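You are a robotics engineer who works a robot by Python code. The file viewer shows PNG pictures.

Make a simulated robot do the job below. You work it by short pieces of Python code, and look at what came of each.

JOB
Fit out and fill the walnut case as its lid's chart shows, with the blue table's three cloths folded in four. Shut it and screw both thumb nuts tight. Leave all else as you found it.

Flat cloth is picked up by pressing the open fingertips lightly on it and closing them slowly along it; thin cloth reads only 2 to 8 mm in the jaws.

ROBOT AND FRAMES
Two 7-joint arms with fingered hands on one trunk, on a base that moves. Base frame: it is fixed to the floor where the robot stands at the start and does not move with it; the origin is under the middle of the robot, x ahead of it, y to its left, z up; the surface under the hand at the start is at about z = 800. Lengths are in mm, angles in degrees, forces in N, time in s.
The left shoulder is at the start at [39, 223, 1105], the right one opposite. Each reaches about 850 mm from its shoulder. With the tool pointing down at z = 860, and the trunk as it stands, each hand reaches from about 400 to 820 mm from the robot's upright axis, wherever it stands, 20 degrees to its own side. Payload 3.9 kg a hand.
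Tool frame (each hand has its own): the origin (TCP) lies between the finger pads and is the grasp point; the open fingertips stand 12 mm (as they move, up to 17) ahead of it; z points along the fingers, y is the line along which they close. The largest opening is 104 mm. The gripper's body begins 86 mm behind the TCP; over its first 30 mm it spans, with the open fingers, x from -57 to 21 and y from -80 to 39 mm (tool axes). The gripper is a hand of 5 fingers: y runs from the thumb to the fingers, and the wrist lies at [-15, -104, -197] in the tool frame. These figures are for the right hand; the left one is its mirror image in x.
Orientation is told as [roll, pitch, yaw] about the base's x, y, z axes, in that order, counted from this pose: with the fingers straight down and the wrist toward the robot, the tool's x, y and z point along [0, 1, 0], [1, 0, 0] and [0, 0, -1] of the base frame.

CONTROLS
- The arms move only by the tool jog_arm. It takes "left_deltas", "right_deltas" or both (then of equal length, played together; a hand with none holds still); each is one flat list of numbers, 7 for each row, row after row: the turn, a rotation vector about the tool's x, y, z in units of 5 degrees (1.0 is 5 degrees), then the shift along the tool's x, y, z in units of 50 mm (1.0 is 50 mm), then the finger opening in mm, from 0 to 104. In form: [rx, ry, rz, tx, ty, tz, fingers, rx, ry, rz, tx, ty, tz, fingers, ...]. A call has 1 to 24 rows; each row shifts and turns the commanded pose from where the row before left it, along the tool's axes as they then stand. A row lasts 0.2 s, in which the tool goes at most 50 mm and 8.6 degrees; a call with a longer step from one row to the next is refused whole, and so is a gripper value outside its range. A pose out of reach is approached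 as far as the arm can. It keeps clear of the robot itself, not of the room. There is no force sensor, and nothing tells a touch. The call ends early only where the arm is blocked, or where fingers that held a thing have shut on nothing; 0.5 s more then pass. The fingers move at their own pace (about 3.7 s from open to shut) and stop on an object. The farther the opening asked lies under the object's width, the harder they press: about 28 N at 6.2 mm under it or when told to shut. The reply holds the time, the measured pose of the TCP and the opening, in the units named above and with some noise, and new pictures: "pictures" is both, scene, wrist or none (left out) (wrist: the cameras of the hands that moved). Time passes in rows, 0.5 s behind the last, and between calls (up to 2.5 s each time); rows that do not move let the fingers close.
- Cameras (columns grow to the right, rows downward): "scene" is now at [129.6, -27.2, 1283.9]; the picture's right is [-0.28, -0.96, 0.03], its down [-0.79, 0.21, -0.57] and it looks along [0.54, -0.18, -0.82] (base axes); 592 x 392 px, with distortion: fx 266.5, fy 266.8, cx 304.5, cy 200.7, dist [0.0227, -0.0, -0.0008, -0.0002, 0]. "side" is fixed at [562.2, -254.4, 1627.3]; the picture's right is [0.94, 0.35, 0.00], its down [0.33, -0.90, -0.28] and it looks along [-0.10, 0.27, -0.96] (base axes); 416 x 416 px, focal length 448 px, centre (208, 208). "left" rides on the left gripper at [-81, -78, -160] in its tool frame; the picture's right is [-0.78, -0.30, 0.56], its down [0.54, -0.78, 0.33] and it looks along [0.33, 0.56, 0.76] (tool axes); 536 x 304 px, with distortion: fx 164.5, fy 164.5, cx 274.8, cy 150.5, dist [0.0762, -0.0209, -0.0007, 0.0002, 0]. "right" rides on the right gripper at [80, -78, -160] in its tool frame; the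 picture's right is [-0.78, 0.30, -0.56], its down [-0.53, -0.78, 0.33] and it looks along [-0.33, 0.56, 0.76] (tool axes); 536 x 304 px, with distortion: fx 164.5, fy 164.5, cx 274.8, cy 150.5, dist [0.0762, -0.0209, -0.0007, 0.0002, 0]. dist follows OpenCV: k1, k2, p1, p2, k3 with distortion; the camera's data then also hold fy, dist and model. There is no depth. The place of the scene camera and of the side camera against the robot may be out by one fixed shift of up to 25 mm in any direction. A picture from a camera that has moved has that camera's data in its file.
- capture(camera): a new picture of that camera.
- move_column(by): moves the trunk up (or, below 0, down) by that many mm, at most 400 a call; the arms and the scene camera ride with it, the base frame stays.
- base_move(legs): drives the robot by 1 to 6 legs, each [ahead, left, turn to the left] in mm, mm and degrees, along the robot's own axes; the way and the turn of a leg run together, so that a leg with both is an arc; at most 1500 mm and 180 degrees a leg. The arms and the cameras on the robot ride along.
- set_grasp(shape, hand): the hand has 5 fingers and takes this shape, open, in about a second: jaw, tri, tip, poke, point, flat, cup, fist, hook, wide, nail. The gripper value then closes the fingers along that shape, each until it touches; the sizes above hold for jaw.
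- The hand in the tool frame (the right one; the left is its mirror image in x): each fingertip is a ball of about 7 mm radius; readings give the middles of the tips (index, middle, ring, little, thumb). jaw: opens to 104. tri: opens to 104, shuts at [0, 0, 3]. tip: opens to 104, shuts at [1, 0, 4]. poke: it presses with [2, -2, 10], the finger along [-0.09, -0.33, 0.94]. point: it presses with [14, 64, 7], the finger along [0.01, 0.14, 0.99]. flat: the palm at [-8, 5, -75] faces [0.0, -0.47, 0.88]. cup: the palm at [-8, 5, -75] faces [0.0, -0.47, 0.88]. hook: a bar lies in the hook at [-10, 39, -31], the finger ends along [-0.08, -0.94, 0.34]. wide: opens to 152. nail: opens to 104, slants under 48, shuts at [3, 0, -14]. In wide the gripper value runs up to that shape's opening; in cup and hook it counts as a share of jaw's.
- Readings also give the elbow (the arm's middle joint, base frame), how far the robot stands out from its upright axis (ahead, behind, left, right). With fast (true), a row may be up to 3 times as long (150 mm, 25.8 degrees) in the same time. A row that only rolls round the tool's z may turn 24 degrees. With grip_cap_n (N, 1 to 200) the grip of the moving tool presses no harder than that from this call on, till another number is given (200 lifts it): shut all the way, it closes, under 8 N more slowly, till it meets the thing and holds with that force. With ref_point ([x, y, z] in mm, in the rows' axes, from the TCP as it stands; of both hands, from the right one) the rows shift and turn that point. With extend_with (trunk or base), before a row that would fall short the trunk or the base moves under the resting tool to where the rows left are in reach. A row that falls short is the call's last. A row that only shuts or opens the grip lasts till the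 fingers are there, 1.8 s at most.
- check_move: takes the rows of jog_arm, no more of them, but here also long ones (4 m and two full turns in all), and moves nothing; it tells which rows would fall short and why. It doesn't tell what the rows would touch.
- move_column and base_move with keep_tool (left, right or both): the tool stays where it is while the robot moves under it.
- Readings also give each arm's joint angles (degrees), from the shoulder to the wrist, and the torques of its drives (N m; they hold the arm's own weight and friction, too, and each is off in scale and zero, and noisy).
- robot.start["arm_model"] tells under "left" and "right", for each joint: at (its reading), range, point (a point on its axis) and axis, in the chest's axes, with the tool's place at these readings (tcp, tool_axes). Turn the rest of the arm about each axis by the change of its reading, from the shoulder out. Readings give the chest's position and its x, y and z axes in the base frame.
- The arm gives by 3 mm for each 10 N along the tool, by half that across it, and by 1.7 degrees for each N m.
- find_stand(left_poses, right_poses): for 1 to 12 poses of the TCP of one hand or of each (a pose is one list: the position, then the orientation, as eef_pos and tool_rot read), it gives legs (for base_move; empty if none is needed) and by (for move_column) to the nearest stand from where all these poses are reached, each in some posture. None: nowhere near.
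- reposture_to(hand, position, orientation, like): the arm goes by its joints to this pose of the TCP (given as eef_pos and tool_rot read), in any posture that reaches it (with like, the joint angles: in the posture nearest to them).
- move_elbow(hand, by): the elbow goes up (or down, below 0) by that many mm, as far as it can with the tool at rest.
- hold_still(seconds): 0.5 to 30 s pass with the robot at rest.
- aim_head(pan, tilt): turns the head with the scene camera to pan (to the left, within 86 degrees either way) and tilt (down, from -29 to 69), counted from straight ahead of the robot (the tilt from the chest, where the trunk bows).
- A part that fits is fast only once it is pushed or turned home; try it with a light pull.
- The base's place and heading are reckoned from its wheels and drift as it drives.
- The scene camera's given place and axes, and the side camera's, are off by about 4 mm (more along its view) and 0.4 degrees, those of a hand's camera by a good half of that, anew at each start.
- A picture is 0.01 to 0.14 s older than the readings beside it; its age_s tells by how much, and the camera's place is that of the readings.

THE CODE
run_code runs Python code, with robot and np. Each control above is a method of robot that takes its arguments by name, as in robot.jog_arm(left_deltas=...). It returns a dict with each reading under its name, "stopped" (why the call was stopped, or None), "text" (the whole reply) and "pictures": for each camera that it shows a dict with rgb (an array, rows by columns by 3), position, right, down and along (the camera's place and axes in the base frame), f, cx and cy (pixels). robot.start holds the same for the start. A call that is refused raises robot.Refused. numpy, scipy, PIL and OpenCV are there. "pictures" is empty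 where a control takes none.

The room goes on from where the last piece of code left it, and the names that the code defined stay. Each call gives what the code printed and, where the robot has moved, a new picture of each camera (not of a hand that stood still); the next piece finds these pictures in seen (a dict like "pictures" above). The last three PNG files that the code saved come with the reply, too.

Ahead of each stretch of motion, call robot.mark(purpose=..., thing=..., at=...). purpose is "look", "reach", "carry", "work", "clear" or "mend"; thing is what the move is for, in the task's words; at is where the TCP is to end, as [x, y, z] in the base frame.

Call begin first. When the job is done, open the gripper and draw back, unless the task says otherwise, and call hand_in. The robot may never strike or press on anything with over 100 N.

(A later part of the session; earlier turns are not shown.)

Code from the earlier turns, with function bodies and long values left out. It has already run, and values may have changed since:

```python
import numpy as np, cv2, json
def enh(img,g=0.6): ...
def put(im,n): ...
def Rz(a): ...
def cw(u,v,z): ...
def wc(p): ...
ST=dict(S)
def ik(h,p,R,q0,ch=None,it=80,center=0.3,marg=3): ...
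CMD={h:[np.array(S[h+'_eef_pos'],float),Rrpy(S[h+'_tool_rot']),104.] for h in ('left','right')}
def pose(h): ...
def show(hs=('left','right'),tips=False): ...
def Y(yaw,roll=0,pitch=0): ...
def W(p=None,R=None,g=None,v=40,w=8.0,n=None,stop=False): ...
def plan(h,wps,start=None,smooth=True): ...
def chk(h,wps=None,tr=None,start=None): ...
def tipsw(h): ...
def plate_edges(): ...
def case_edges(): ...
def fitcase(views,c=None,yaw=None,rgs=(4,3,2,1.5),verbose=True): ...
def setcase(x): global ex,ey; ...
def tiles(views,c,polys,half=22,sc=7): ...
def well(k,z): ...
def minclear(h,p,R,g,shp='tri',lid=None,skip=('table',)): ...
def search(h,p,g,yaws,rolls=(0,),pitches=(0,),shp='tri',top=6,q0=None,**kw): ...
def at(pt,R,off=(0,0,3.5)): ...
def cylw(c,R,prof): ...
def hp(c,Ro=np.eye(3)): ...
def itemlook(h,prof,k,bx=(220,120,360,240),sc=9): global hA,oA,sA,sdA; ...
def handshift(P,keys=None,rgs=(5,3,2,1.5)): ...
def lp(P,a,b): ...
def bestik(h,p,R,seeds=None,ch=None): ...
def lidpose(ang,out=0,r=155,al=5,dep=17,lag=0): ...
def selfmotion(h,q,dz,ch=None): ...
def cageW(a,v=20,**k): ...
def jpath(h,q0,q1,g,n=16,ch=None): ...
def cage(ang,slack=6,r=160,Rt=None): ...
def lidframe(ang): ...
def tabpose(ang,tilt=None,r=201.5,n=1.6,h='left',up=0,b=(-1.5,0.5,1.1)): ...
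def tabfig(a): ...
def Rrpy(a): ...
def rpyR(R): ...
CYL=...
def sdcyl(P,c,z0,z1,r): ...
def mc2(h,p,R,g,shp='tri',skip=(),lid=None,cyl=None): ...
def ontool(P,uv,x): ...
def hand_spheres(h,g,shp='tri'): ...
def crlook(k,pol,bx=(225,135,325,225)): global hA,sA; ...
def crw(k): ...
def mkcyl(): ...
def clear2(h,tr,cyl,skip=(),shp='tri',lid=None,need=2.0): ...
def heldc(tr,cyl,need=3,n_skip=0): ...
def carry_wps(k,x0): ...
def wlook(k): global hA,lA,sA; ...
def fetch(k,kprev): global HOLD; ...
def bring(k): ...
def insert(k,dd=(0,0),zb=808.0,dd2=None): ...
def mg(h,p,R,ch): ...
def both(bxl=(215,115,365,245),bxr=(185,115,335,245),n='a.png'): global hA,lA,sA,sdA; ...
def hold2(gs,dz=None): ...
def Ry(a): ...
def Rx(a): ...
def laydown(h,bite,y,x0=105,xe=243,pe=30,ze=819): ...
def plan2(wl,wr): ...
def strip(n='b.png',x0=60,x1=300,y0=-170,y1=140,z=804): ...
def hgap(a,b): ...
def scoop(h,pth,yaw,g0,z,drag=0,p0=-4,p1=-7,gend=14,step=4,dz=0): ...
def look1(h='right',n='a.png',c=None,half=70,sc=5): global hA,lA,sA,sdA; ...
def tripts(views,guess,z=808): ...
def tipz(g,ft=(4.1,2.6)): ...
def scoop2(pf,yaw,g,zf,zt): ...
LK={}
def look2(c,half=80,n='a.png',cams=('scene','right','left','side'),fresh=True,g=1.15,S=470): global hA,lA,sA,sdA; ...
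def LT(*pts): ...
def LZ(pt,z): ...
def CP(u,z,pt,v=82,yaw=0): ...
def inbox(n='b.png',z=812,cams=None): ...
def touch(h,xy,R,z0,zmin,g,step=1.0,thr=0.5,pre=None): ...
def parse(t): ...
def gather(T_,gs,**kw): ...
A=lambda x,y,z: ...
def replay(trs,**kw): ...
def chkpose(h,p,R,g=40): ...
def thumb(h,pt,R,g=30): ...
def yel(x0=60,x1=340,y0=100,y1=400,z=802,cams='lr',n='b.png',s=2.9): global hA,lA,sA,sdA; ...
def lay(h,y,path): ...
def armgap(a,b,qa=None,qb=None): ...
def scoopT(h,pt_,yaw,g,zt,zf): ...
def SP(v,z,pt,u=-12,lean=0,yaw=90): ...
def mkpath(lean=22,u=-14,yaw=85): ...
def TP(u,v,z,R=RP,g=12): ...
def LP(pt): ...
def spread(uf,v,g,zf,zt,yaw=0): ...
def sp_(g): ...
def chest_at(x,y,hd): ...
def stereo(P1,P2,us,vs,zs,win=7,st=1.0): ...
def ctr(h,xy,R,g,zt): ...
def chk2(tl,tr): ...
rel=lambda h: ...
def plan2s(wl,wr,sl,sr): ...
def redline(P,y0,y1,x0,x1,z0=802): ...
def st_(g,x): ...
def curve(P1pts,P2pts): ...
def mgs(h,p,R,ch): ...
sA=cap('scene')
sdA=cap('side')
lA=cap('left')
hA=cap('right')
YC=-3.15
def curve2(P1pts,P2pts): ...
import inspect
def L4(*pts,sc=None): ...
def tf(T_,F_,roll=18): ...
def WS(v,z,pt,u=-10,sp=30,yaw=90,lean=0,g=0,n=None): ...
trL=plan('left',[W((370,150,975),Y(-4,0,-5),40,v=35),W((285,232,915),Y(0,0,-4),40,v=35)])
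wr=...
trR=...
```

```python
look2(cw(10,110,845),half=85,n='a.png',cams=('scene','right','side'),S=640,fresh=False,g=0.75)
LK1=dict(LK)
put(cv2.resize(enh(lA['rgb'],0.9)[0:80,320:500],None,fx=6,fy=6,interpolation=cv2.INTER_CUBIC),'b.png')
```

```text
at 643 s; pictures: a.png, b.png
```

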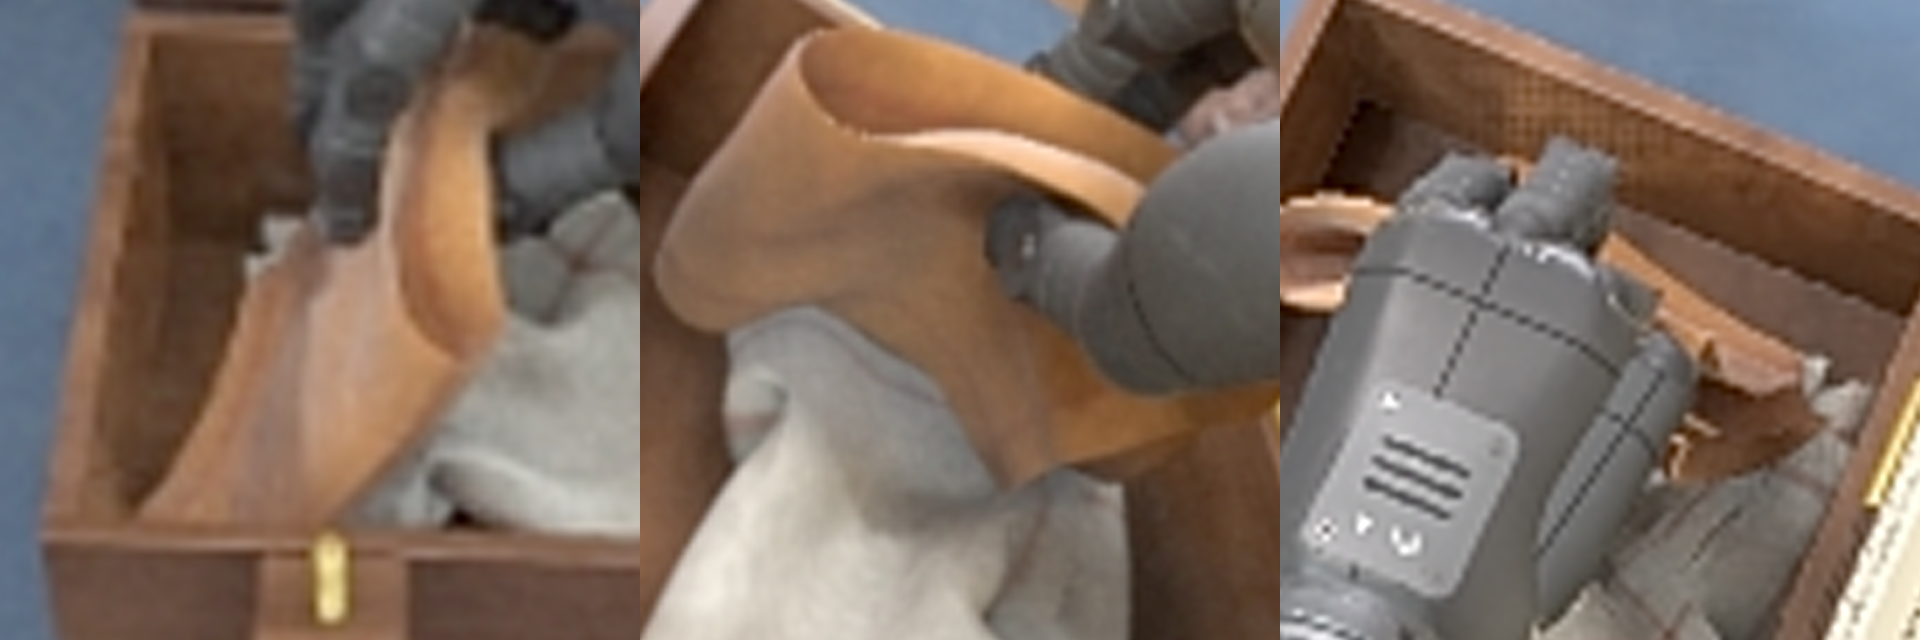

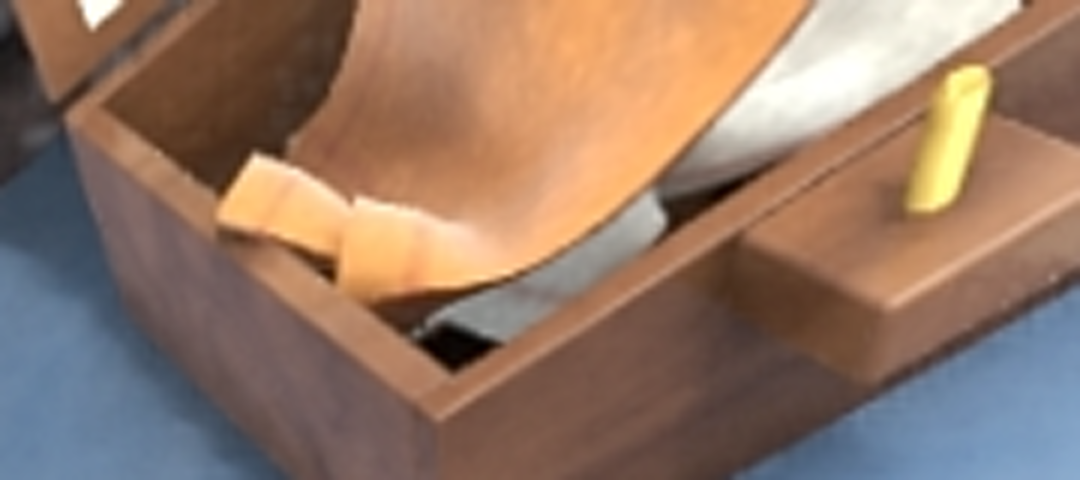

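```python
look2(cw(10,110,845),half=85,n='a.png',cams=('scene','right','side'),S=640,g=0.75)
LK1=dict(LK)
put(cv2.resize(enh(lA['rgb'],0.9)[0:80,320:500],None,fx=6,fy=6,interpolation=cv2.INTER_CUBIC),'b.png')
```

```text
at 643 s; pictures: a.png, b.png
```

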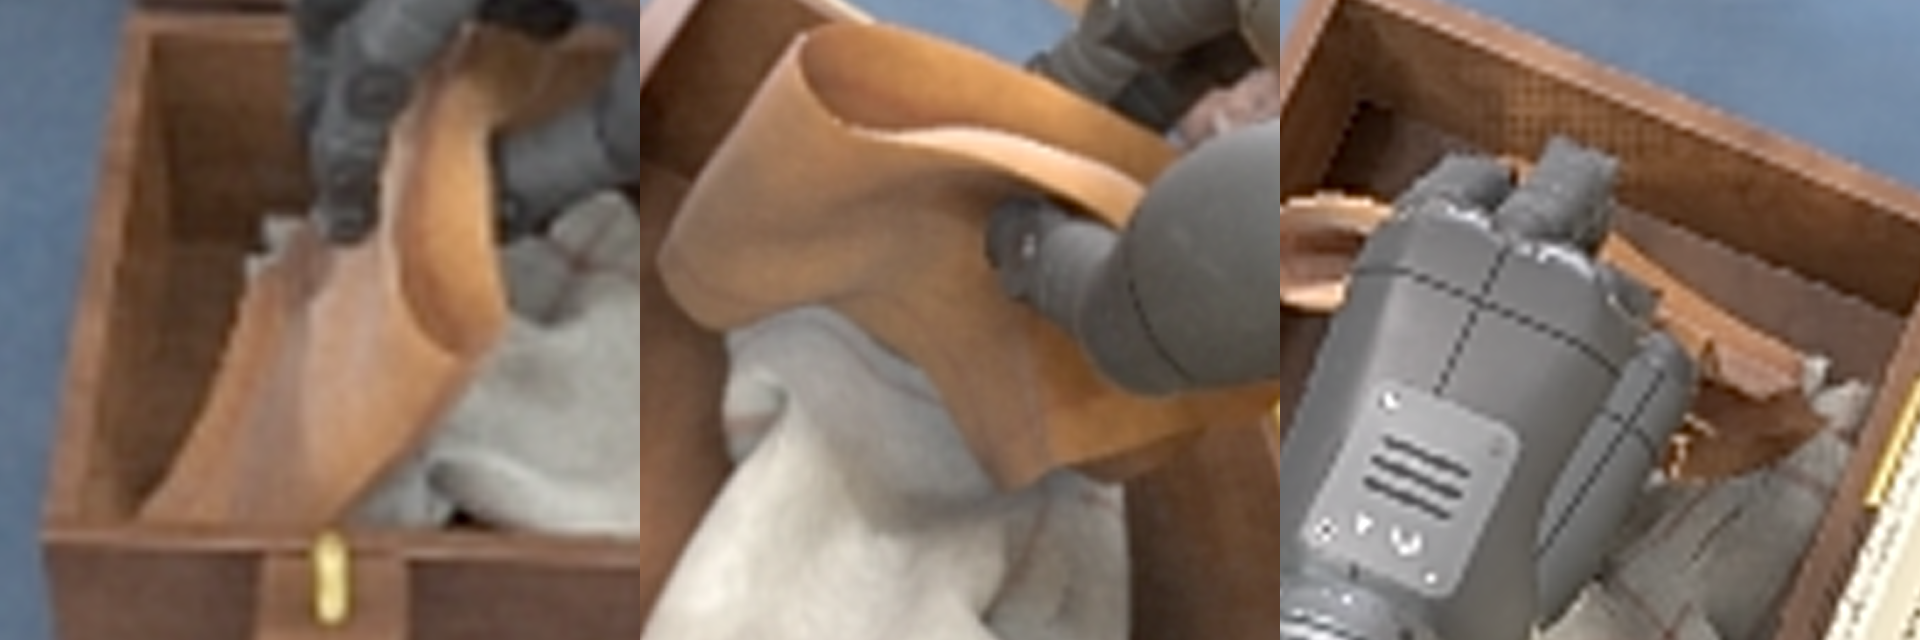

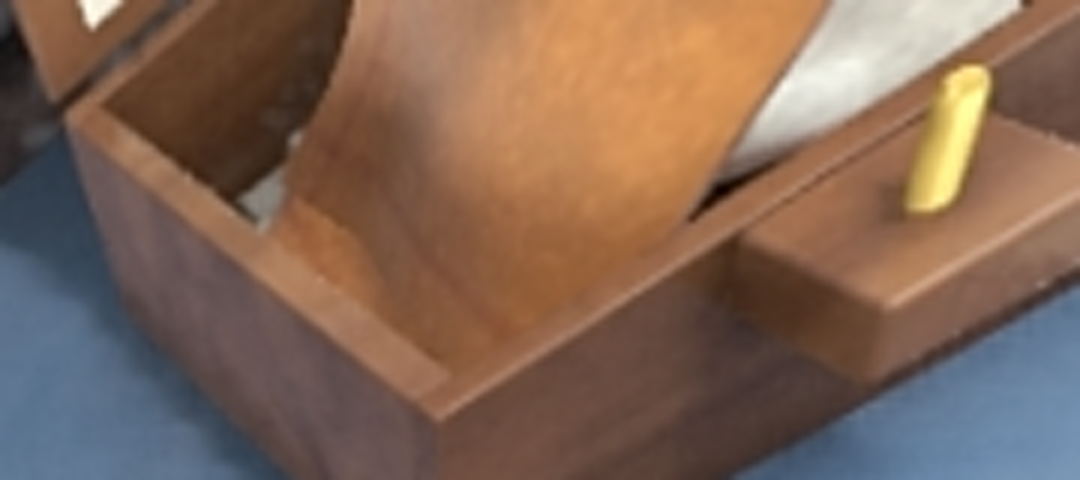

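```python
print([wc(LZ((1012,490),z)).round(1) for z in (815,825,835)])
trR=plan('right',[WS(72,890,-34,u=-6,sp=10),WS(52,882,-32,u=-6,sp=10),WS(42,872,-26,u=-6,sp=8),WS(42,860,-18,u=-6,sp=7)]); clear2('right',trR,CYL,need=4)
print(chk('right',tr=trR)[:60])
r=replay({'right':trR}); show('right',tips=True)
look2(cw(0,85,840),half=100,n='a.png',cams=('scene','right','side'),S=640,g=0.85)
```

```text
[array([ 49.5,  97.8, 815. ]), array([ 41.6,  88.4, 825. ]), array([ 33.6,  78.9, 835. ])]
{'div': (7.8, 'thumb', 9.5)}
every row is in reach
right fingertips at the last pose, as 
right t 645.1 [441.3, -68.4, 860.1] [0.0, -17.9, 86.9] gap 7.3 | cmd [441.1 -67.9 860. ] [  0.  -18.   86.8] 0.0 | q [78.6, 31.9, -74.5, 68.1, 122.8, -60.5, -66.5] elbow [185.0, -383.0, 1022.0]
   tips [[9.3, 9.9, 3.9], [-9.4, 9.4, 3.1], [-24.9, -3.2, -64.7], [-37.0, -4.7, -69.6], [2.2, -7.0, 1.7]] torques [16.18, 1.13, 8.05, 1.79, 0.85, 0.25, -0.01]
at 645 s; pictures: scene, right, side, a.png
```

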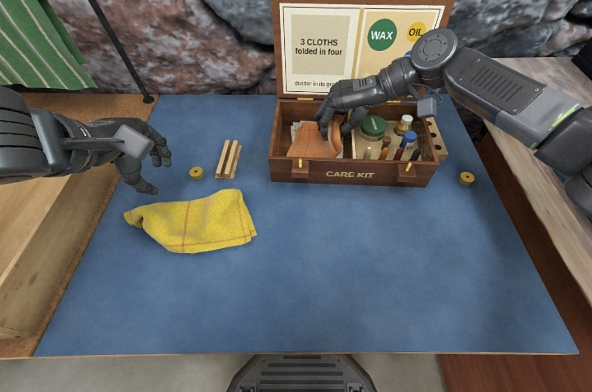

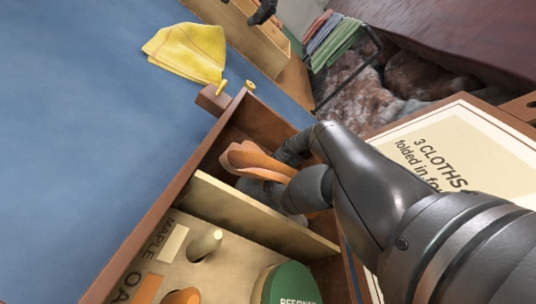

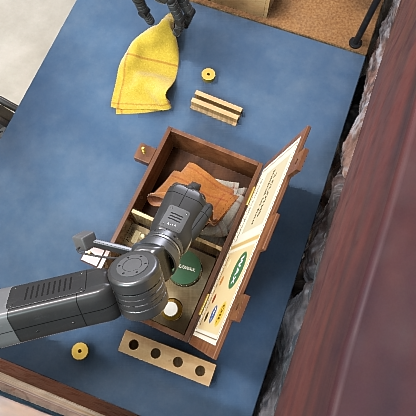

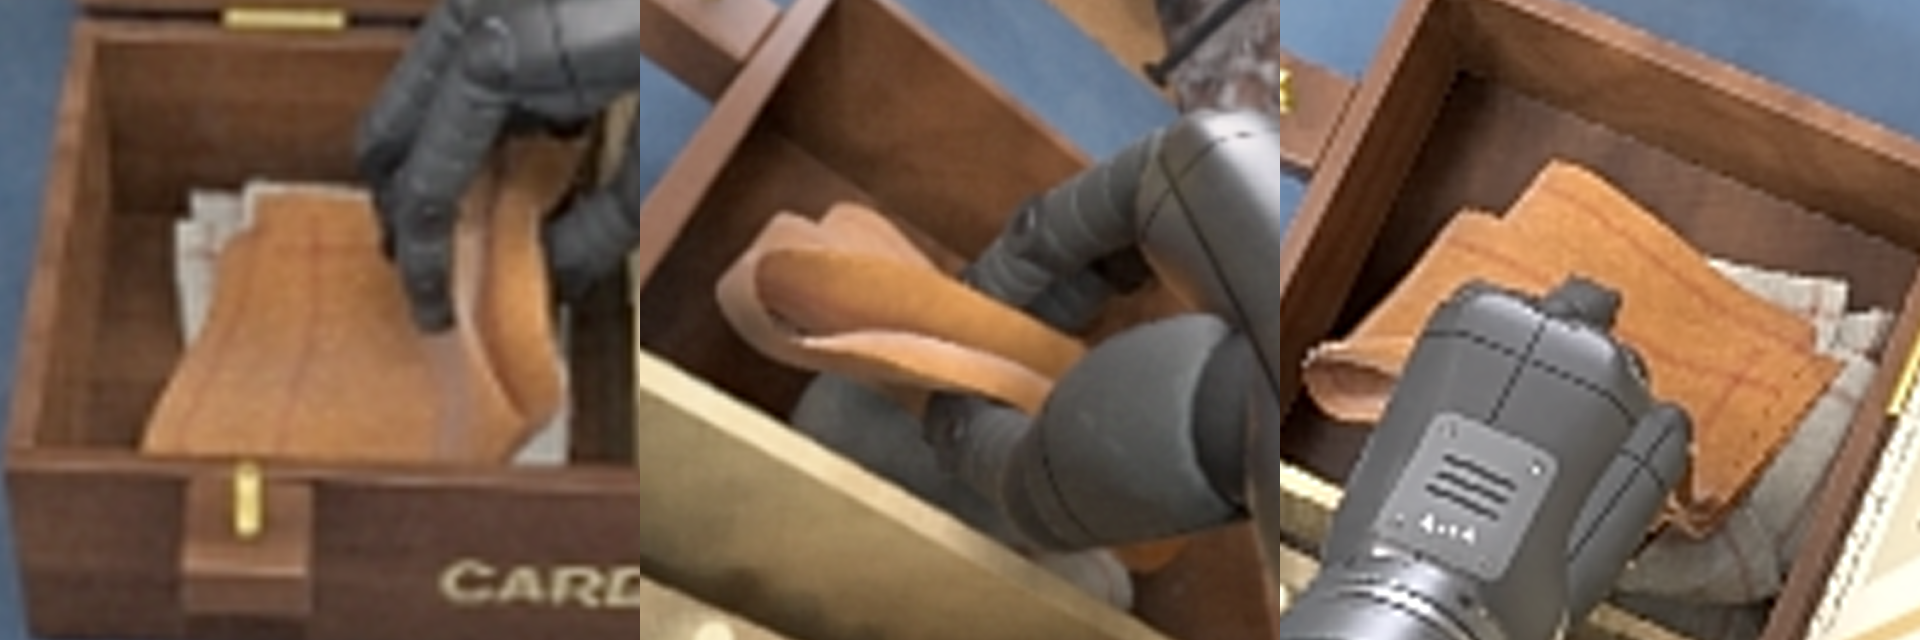

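```python
p,R,g=CMD['right']
tr=[(p+R[:,1]*s,R,float(g_)) for g_,s in zip((6,12,17,22,26),(1,3,5,7,9))]
p1=tr[-1][0]
tr+=plan('right',[W(p1-R[:,2]*28,R,26,v=9),W(p1-R[:,2]*40+np.array([0,0,35]),R,30,v=18),W(cw(-30,0,975),Rz(YC)@Y(70,0,-10),40,v=30),W((370,-170,1000),Y(45,0,-3),50,v=35)],start=tr[-1])
clear2('right',tr,CYL,need=3); t=chk('right',tr=tr); print(t[:40])
if t.startswith('every'):
    robot.mark(purpose='clear',thing='orange cloth',at=[float(x) for x in tr[-1][0]])
    r=replay({'right':tr}); show('right')
    look2(cw(10,75,830),half=100,n='a.png',cams=('scene','right','side'),S=640,g=0.85)
    inbox('c.png',z=822,cams=(sdA,hA))
```

```text
{'div': (7.0, 'thumb', 0.5)}
every row is in reach
right fingertips a
right t 649.8 [371.0, -169.9, 1000.3] [0.3, -3.0, 44.8] gap 49.2 | cmd [ 370. -170. 1000.] [ 0. -3. 45.] 50.0 | q [108.2, 56.1, -89.3, 107.9, 94.5, -58.5, 8.7] elbow [102.0, -487.0, 1145.9]
at 650 s; pictures: scene, right, side, a.png, c.png
```

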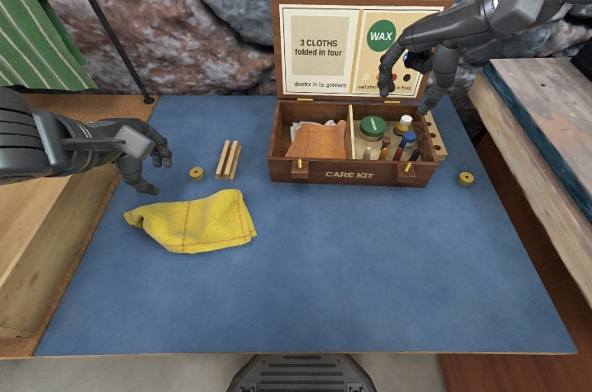

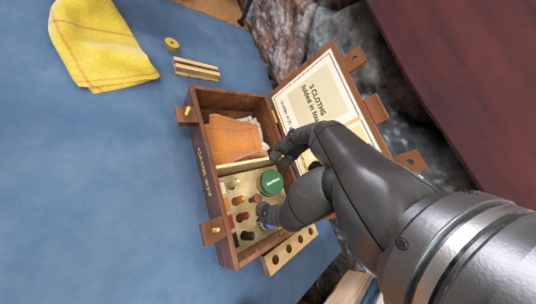

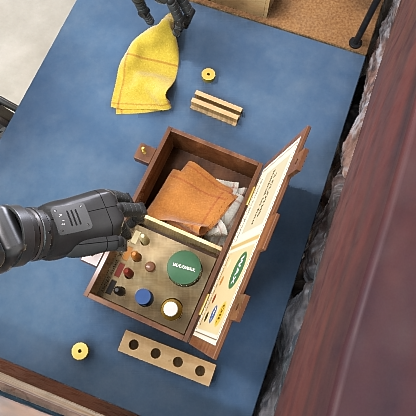

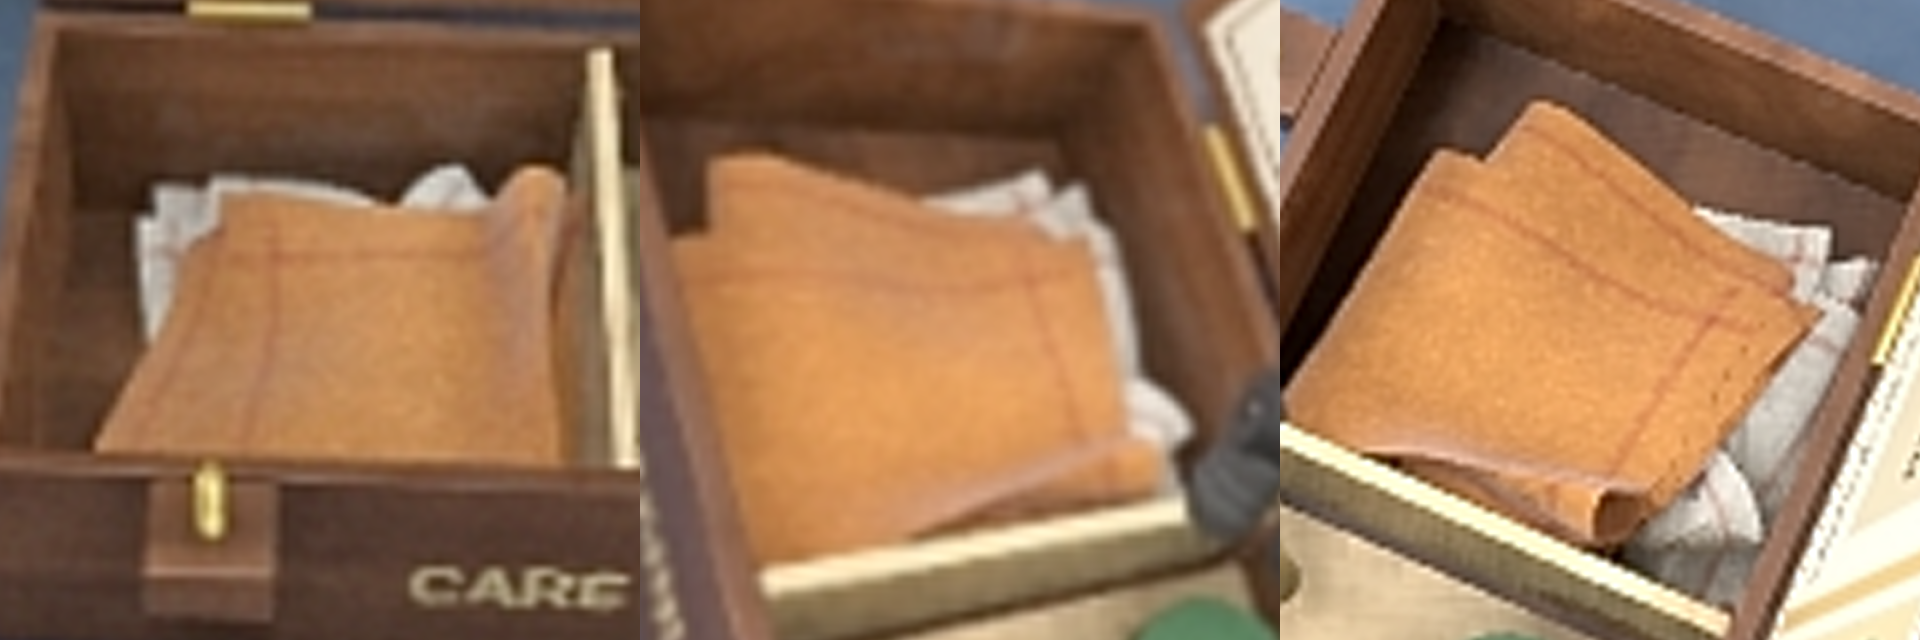

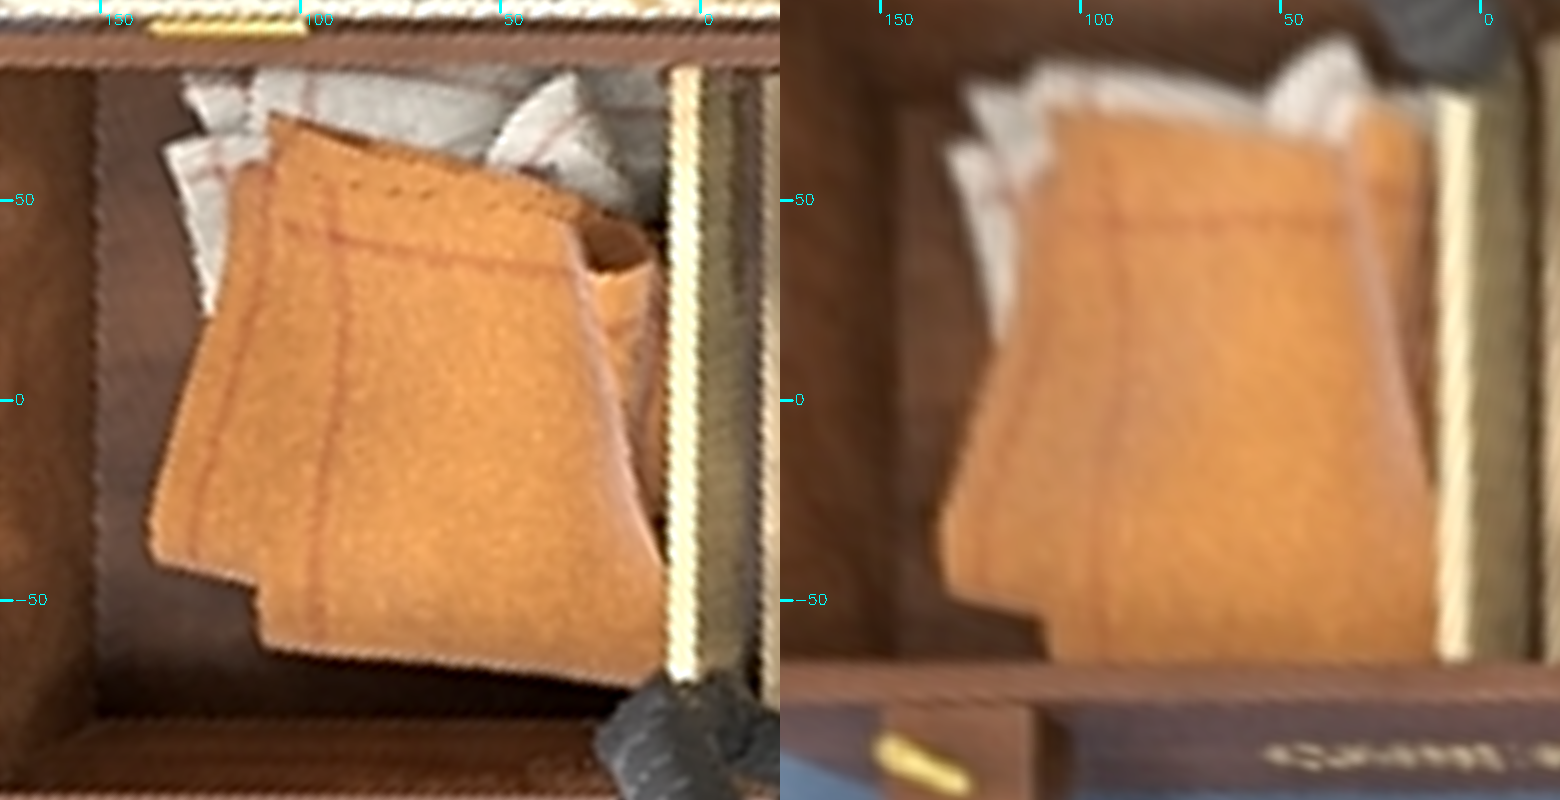

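```python
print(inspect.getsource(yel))
look2((262,210,815),half=135,n='a.png',cams=('scene','left','right','side'),fresh=False,g=1.2)
LK1=dict(LK)
yel(160,350,80,340,808,(sA,lA,sdA),n='b.png')
```

```text
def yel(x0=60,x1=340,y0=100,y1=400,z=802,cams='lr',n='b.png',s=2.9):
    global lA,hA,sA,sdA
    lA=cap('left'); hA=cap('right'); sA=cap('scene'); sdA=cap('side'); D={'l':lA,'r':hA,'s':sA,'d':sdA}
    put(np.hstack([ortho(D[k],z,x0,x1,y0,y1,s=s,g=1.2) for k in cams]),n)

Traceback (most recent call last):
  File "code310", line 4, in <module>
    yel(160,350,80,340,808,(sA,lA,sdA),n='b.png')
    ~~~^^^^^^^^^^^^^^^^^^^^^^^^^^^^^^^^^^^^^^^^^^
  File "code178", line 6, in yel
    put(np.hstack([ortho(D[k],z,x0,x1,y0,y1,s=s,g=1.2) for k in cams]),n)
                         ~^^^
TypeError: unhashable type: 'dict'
at 650 s; pictures: a.png
```

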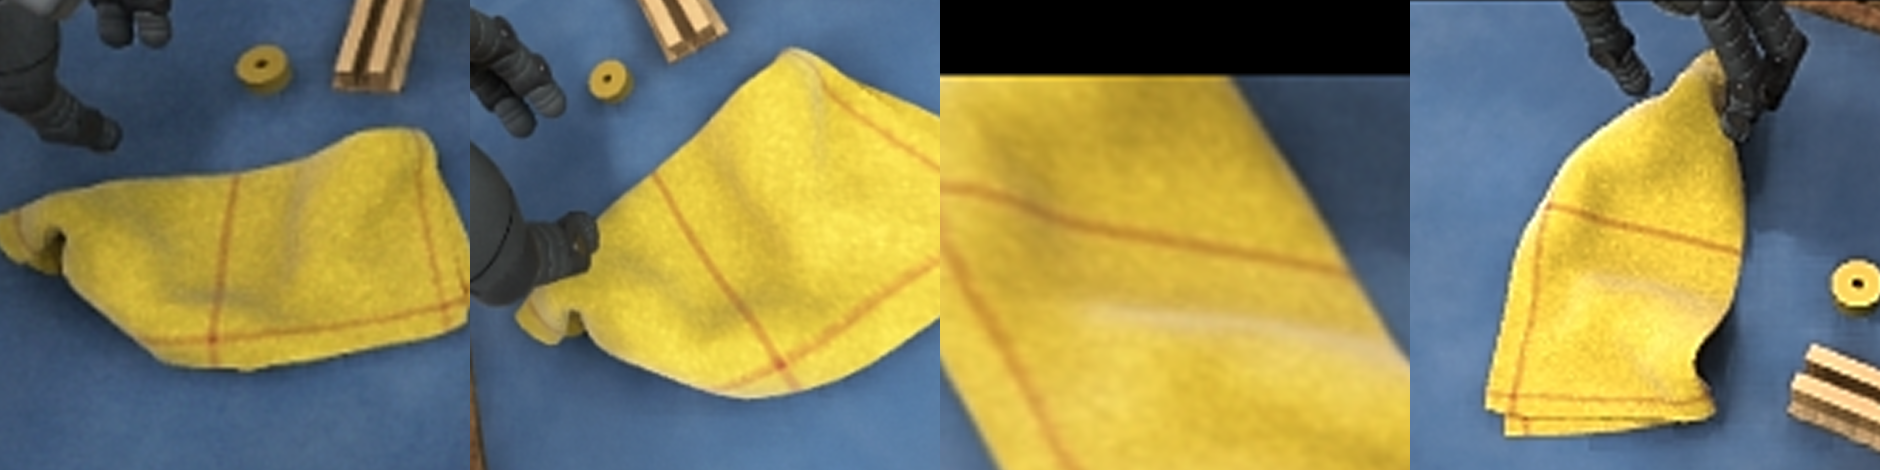

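```python
for nm,pts in (('line@crease',((235,175),(656,173),(1352,273),(1742,253))),('cross',((214,340),(781,366),(1546,207))),('line@edge',((212,367),(797,390))),('tail cross',((438,305),(1524,397))),):
    p,e=LT(*pts); print(nm,p.round(1),round(float(e),1))
yel(160,350,80,340,812,'sld',n='b.png',s=2.4)
```

```text
line@crease [309.6 225.1 800.7] 1.4
cross [203.8 206.8 814.2] 0.6
line@edge [194.5 207.7 804.9] 0.5
tail cross [231.7 106.4 795. ] 0.1
at 650 s; pictures: b.png
```

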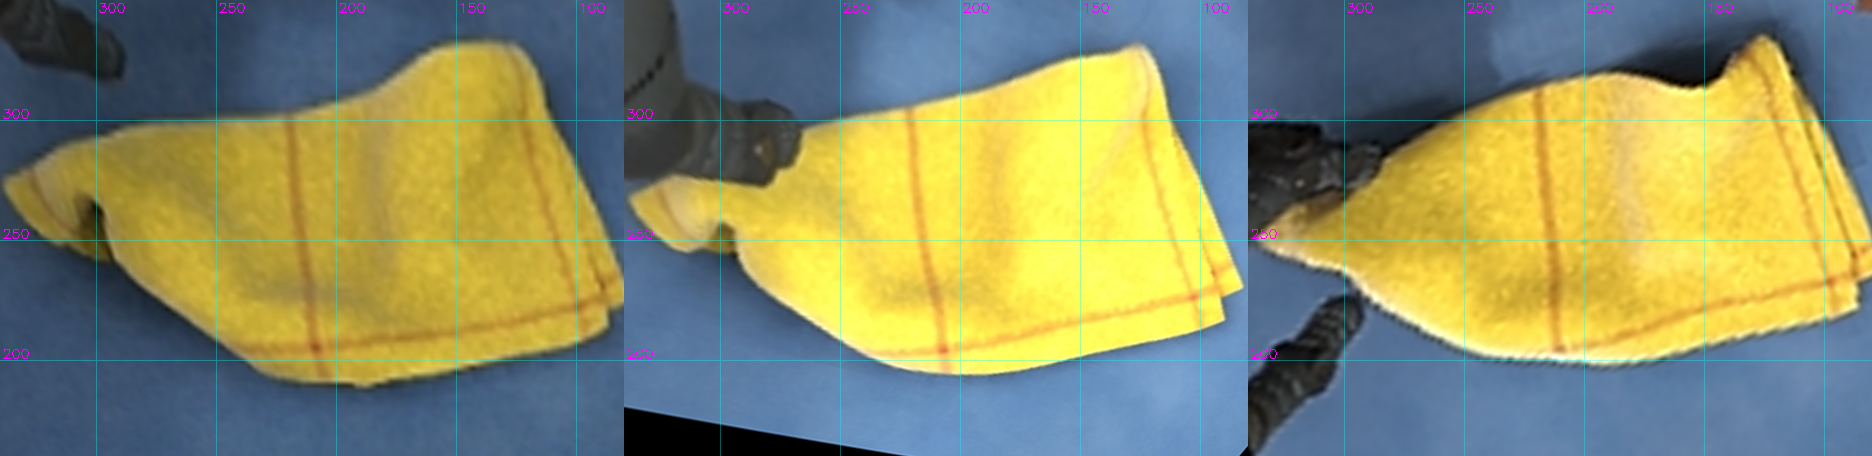

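```python
import linecache
ks=sorted([k for k in linecache.cache if k.startswith('code')],key=lambda k:int(k[4:]))
print(ks[-5:])
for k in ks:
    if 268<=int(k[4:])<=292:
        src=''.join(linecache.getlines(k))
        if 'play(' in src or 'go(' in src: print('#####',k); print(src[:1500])
```

```text
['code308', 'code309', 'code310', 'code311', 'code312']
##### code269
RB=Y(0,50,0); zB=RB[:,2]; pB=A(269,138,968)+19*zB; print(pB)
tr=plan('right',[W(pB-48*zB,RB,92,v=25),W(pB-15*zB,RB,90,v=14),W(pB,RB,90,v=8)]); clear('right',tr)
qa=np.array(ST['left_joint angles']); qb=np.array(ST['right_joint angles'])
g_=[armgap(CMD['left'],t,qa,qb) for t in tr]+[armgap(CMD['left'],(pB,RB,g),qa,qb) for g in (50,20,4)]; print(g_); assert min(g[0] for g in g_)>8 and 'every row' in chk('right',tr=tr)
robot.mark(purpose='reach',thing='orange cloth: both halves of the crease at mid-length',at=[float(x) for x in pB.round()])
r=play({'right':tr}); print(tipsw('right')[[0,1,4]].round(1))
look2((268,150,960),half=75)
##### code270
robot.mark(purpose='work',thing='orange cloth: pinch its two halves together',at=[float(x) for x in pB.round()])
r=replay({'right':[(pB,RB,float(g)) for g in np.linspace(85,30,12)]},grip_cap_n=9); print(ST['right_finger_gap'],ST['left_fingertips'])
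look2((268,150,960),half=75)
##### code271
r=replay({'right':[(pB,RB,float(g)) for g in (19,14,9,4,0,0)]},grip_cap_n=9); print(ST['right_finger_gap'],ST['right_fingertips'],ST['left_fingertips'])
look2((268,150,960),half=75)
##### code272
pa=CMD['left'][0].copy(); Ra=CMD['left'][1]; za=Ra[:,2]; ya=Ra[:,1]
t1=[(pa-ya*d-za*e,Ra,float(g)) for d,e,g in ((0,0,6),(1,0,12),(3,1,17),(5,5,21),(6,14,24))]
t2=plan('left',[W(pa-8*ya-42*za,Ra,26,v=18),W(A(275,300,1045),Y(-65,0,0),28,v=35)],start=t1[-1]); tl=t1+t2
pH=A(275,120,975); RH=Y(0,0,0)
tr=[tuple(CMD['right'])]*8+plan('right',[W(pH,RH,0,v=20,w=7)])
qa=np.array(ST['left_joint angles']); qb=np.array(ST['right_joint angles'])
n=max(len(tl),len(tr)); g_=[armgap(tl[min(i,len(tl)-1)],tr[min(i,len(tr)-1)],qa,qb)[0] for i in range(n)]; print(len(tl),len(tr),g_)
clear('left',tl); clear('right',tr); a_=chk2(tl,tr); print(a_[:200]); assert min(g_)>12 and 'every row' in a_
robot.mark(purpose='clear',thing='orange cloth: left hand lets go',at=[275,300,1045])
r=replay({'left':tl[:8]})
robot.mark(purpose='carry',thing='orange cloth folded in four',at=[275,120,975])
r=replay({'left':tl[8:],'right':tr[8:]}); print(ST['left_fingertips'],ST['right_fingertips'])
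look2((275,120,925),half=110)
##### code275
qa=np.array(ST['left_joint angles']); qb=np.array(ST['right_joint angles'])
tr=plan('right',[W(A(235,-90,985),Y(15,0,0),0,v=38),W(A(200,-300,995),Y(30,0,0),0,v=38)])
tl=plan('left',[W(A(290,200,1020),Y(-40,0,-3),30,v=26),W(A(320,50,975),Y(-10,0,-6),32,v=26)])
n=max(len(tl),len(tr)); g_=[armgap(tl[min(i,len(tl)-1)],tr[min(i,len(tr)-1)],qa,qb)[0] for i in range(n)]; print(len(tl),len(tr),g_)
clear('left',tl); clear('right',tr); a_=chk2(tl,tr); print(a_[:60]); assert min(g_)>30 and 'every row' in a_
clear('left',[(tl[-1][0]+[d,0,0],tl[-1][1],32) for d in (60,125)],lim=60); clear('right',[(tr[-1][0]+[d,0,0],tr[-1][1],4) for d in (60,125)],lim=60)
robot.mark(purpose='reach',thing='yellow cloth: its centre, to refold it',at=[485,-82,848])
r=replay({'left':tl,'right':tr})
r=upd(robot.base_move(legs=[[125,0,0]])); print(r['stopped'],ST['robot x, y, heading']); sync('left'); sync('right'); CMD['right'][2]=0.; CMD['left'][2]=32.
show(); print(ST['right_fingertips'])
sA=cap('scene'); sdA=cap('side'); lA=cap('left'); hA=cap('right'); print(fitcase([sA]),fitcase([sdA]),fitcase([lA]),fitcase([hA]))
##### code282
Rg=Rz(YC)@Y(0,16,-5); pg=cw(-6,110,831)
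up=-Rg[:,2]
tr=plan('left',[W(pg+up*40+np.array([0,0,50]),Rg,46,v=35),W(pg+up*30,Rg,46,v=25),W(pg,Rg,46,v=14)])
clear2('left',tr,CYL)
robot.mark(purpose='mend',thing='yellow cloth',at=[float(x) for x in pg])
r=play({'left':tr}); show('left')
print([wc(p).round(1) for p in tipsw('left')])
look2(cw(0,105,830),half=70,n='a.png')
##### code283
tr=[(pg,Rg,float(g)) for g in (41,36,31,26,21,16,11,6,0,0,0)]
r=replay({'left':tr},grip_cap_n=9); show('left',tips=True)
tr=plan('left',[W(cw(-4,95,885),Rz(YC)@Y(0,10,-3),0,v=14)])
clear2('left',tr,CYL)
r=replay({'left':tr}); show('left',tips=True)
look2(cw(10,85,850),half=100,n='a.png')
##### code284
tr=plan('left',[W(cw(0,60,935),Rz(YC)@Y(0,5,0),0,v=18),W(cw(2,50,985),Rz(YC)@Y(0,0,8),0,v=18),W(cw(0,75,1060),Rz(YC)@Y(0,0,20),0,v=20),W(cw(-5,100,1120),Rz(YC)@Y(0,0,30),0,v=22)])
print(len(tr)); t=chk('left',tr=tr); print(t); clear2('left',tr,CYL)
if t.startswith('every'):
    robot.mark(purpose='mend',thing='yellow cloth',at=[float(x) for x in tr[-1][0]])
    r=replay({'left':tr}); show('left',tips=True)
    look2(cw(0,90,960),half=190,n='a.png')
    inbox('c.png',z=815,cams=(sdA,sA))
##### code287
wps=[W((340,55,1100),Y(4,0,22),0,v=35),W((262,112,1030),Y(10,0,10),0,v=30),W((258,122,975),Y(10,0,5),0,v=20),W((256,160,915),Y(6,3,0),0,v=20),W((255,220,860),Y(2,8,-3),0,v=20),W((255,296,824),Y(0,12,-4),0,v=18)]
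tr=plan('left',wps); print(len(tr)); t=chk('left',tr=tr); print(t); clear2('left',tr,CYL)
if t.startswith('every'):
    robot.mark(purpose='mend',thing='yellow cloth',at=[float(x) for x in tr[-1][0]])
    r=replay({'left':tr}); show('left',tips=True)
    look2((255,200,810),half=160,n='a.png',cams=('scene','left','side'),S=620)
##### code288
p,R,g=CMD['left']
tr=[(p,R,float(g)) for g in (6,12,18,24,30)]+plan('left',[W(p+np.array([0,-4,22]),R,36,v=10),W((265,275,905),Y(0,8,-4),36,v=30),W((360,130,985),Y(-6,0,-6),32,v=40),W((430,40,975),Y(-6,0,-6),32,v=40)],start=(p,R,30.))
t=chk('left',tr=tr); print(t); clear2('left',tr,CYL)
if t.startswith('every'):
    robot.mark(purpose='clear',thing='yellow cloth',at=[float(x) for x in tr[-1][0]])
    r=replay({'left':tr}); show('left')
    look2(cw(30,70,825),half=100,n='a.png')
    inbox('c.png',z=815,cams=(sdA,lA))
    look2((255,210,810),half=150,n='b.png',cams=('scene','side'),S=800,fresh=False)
at 650 s; pictures: none, as the robot has not moved
```

```python
yw=8.0; dv=np.array([np.cos(np.radians(yw)),np.sin(np.radians(yw))]); Cc=np.array([310.5,224.0])
def st_(g,d,dz=0): return scoopT('left',tuple(Cc+dv*d),yw,g,809.0+dz,807.1+dz)
p1,R1,g1=st_(40,-33)
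tl=plan('left',[W(p1+[-2,0,30],R1,g1,v=28),W(p1+[0,0,6],R1,g1,v=10),W(p1,R1,g1,v=3)])+[(p1,R1,g1)]
clear2('left',tl,CYL); t=chk('left',tr=tl); print(t[:30])
if t.startswith('every'):
    robot.mark(purpose='reach',thing='yellow cloth: middle of its crease',at=[float(x) for x in p1.round()])
    r=replay({'left':tl}); print(pose('left')[0]-CMD['left'][0],tipsw('left')[[0,1,4]].round(1).tolist())
    robot.mark(purpose='work',thing='yellow cloth: pinch the crease',at=[float(x) for x in st_(4,-27.5)[0].round()])
    tl=[st_(g,d) for g,d in ((36,-31),(32,-29),(28,-27.5),(24,-27),(20,-27),(16,-27))]
    r=replay({'left':tl},grip_cap_n=9); print(ST['left_finger_gap'],pose('left')[0]-CMD['left'][0],tipsw('left')[[0,1,4]].round(1).tolist())
    look2((298,222,808),half=55)
```

```text
{}
every row is in reach
left fin
[ 0.8 -0.1  0.5] [[334.1, 217.3, 806.6], [331.4, 235.5, 806.7], [278.5, 218.8, 809.3]]
17.1 [ 0.5 -0.5 -0.6] [[313.8, 215.4, 808.1], [310.0, 232.0, 808.3], [293.9, 219.7, 810.9]]
at 654 s; pictures: scene, left, side, a.png
```

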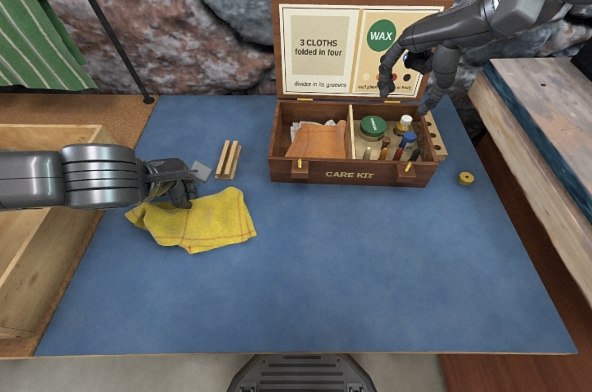

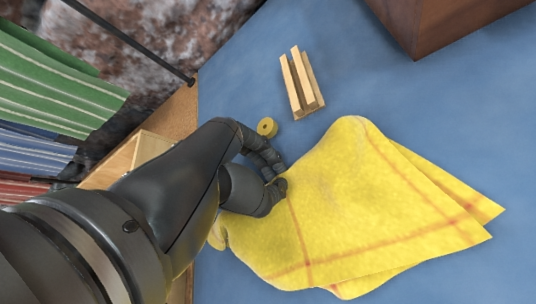

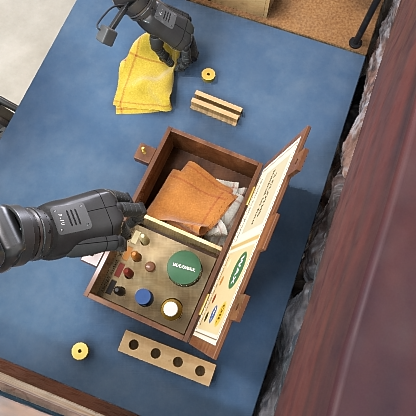

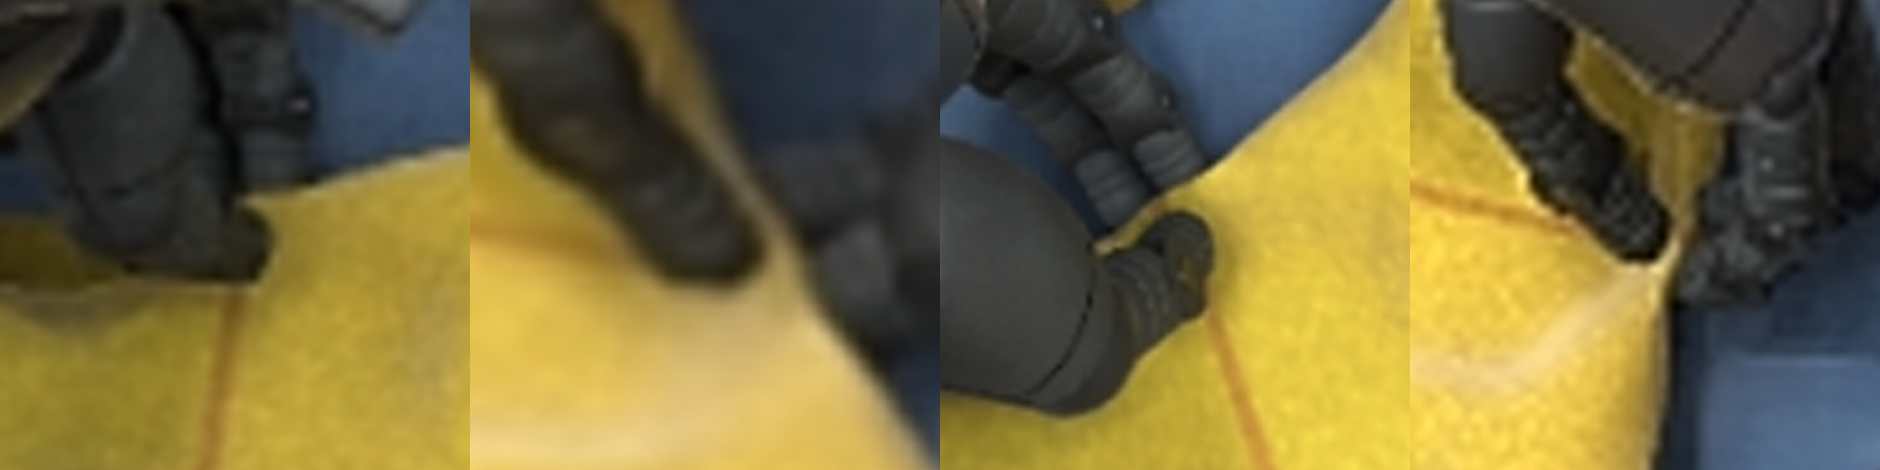

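```python
tl=[st_(g,-26) for g in (12,8,4)]; tl+=[(tl[-1][0],tl[-1][1],0.)]*2
r=replay({'left':tl},grip_cap_n=9); print(ST['left_finger_gap'],pose('left')[0]-CMD['left'][0],tipsw('left')[[0,1,4]].round(1).tolist(),ST['left_fingertips'])
p0=CMD['left'][0].copy()
ft=np.array(ST['left_fingertips']); hold=(ft[0,1]+ft[1,1])/2-ft[4,1]; print('hold',hold)
if hold>10.5:
    wl=[W(p0+[0,0,10],None,0,v=8),W(p0+[-2,0,45],Y(yw,0,20),0,v=14),W(p0+[-5,0,85],Y(yw,0,42),0,v=12,w=7)]
    tl=plan('left',wl); clear2('left',tl,CYL); t=chk('left',tr=tl); print(t[:30])
    if t.startswith('every'):
        robot.mark(purpose='work',thing='yellow cloth: raise its middle for the second fold',at=[float(x) for x in tl[-1][0].round()])
        r=replay({'left':tl}); print(ST['left_fingertips'])
look2((265,222,845),half=135)
```

```text
9.1 [ 0.1 -0.1 -0.4] [[305.1, 214.5, 807.3], [301.5, 231.5, 808.3], [291.3, 220.3, 811.1]] [[-8.6, 9.5, 3.0], [8.8, 8.2, 2.0], [24.8, -4.1, -65.0], [36.6, -5.6, -70.8], [-0.9, -3.6, -0.1]]
hold 12.45
{}
every row is in reach
left fin
[[-7.8, 7.6, 3.2], [10.0, 8.5, 2.2], [24.8, -4.1, -65.0], [36.6, -5.6, -70.8], [-0.9, -3.6, -0.1]]
at 659 s; pictures: scene, left, side, a.png
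```

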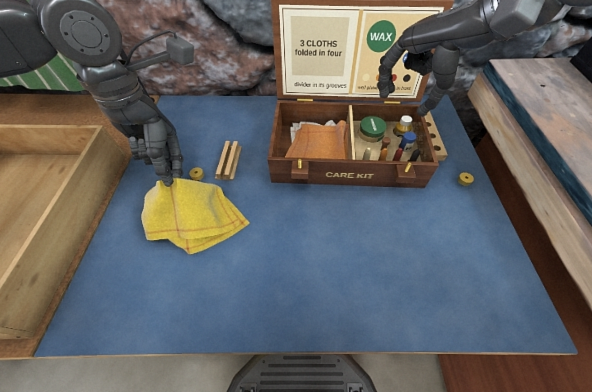

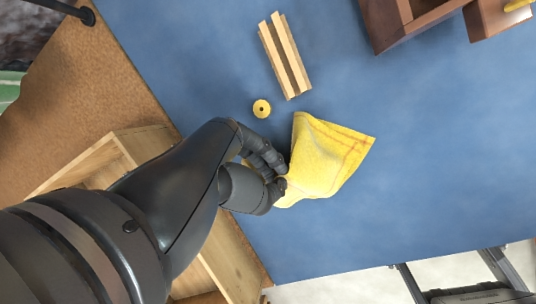

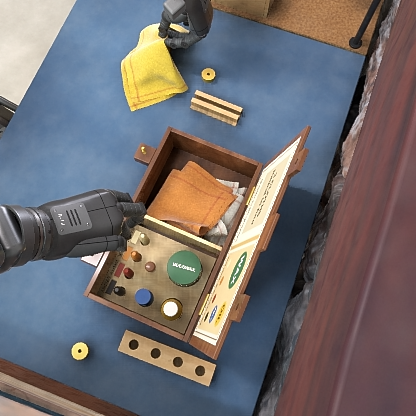

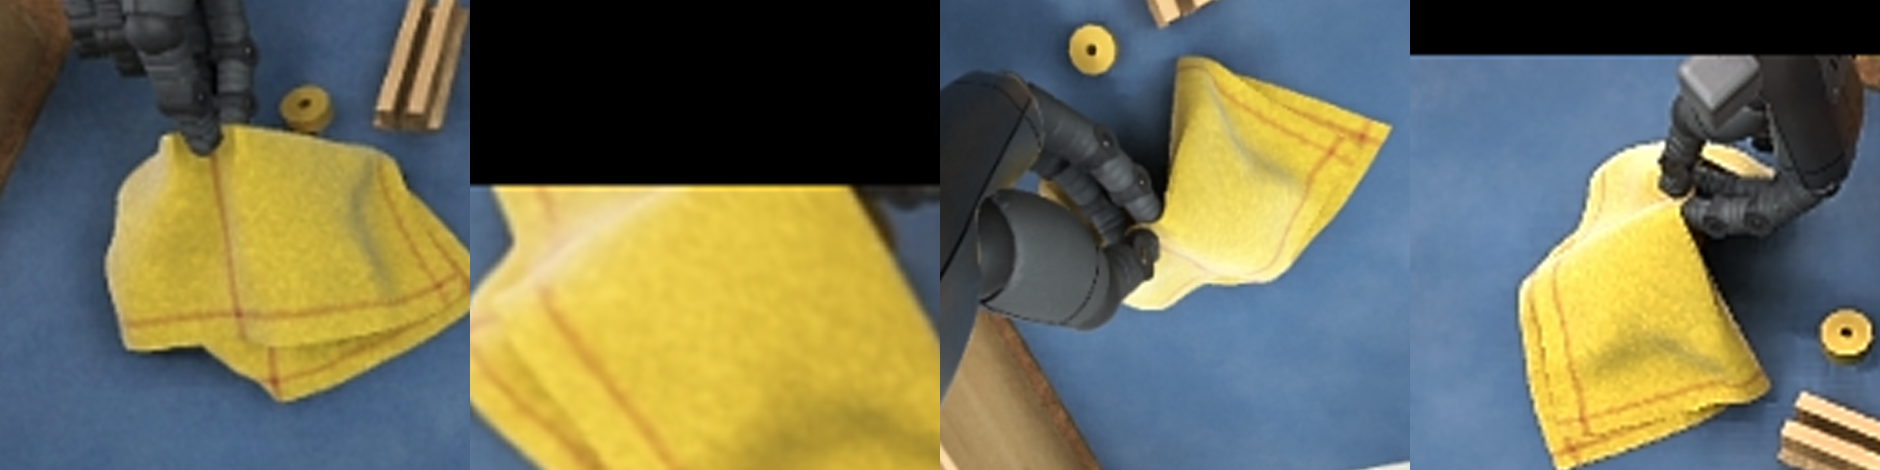

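```python
qa=np.array(ST['left_joint angles']); qb=np.array(ST['right_joint angles'])
pC=np.array([345,185,1010.]); RC=Y(-90,0,8)
wl=[W((298,222,945),Y(2,0,38),0,v=14),W((315,212,995),Y(-35,0,22),0,v=16,w=7),W(pC,RC,0,v=16,w=7)]
RB=Y(0,55,0); pW=np.array([335,35,992.])
wr=[W((345,-70,1000),Y(22,28,0),75,v=22),W(pW,RB,96,v=20)]
tl=plan('left',wl); tr=plan('right',wr); print(len(tl),len(tr)); clear2('left',tl,CYL); clear2('right',tr,CYL); t=chk2(tl,tr); print(t[:400])
print([armgap(tl[min(i,len(tl)-1)],tr[min(i,len(tr)-1)],qa,qb)[0] for i in range(max(len(tl),len(tr)))])
for roll in (45,50,55):
    R=Y(0,roll,0); p=pC+[4,-22,-49]; q,e,m=ik('right',p,R,qb,None,it=200); print(roll,round(e,1),round(m),armgap((pC,RC,3),(p,R,96),qa,qb),armgap((pC,RC,26),(p,R,4),qa,qb),mc2('right',p,R,96)[:2])
```

```text
19 12
{}
{}
every row is in reach
left fingertips at the last pose, as now bent (base frame): [[337.0, 178.0, 1005.0], [355.0, 178.0, 1006.0], [371.0, 180.0, 1074.0], [383.0, 181.0, 1080.0], [344.0, 189.0, 1010.0]]
right fingertips at the last pose, as now bent (base frame): [[368.0, 43.0, 997.0], [368.0, 33.0, 982.0], [329.0, -24.0, 1003.0], [328.0, -37.0, 998.0], [303.0, 37.0, 990.0]]
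[242, 230, 219, 209, 203, 196, 184, 175, 156, 140, 125, 117, 114, 112, 110, 107, 105, 103, 103]
45 0.0 38 (19, 'finger', 'palm') (14, 'finger', 'palm') [(84.2, 'front', 'curled'), (84.2, 'lwall', 'curled')]
50 0.0 37 (26, 'finger', 'palm') (18, 'finger', 'finger') [(80.1, 'front', 'curled'), (80.1, 'lwall', 'curled')]
55 0.0 36 (34, 'finger', 'palm') (19, 'finger', 'finger') [(76.4, 'front', 'curled'), (76.4, 'lwall', 'curled')]
at 659 s; pictures: scene, side
```

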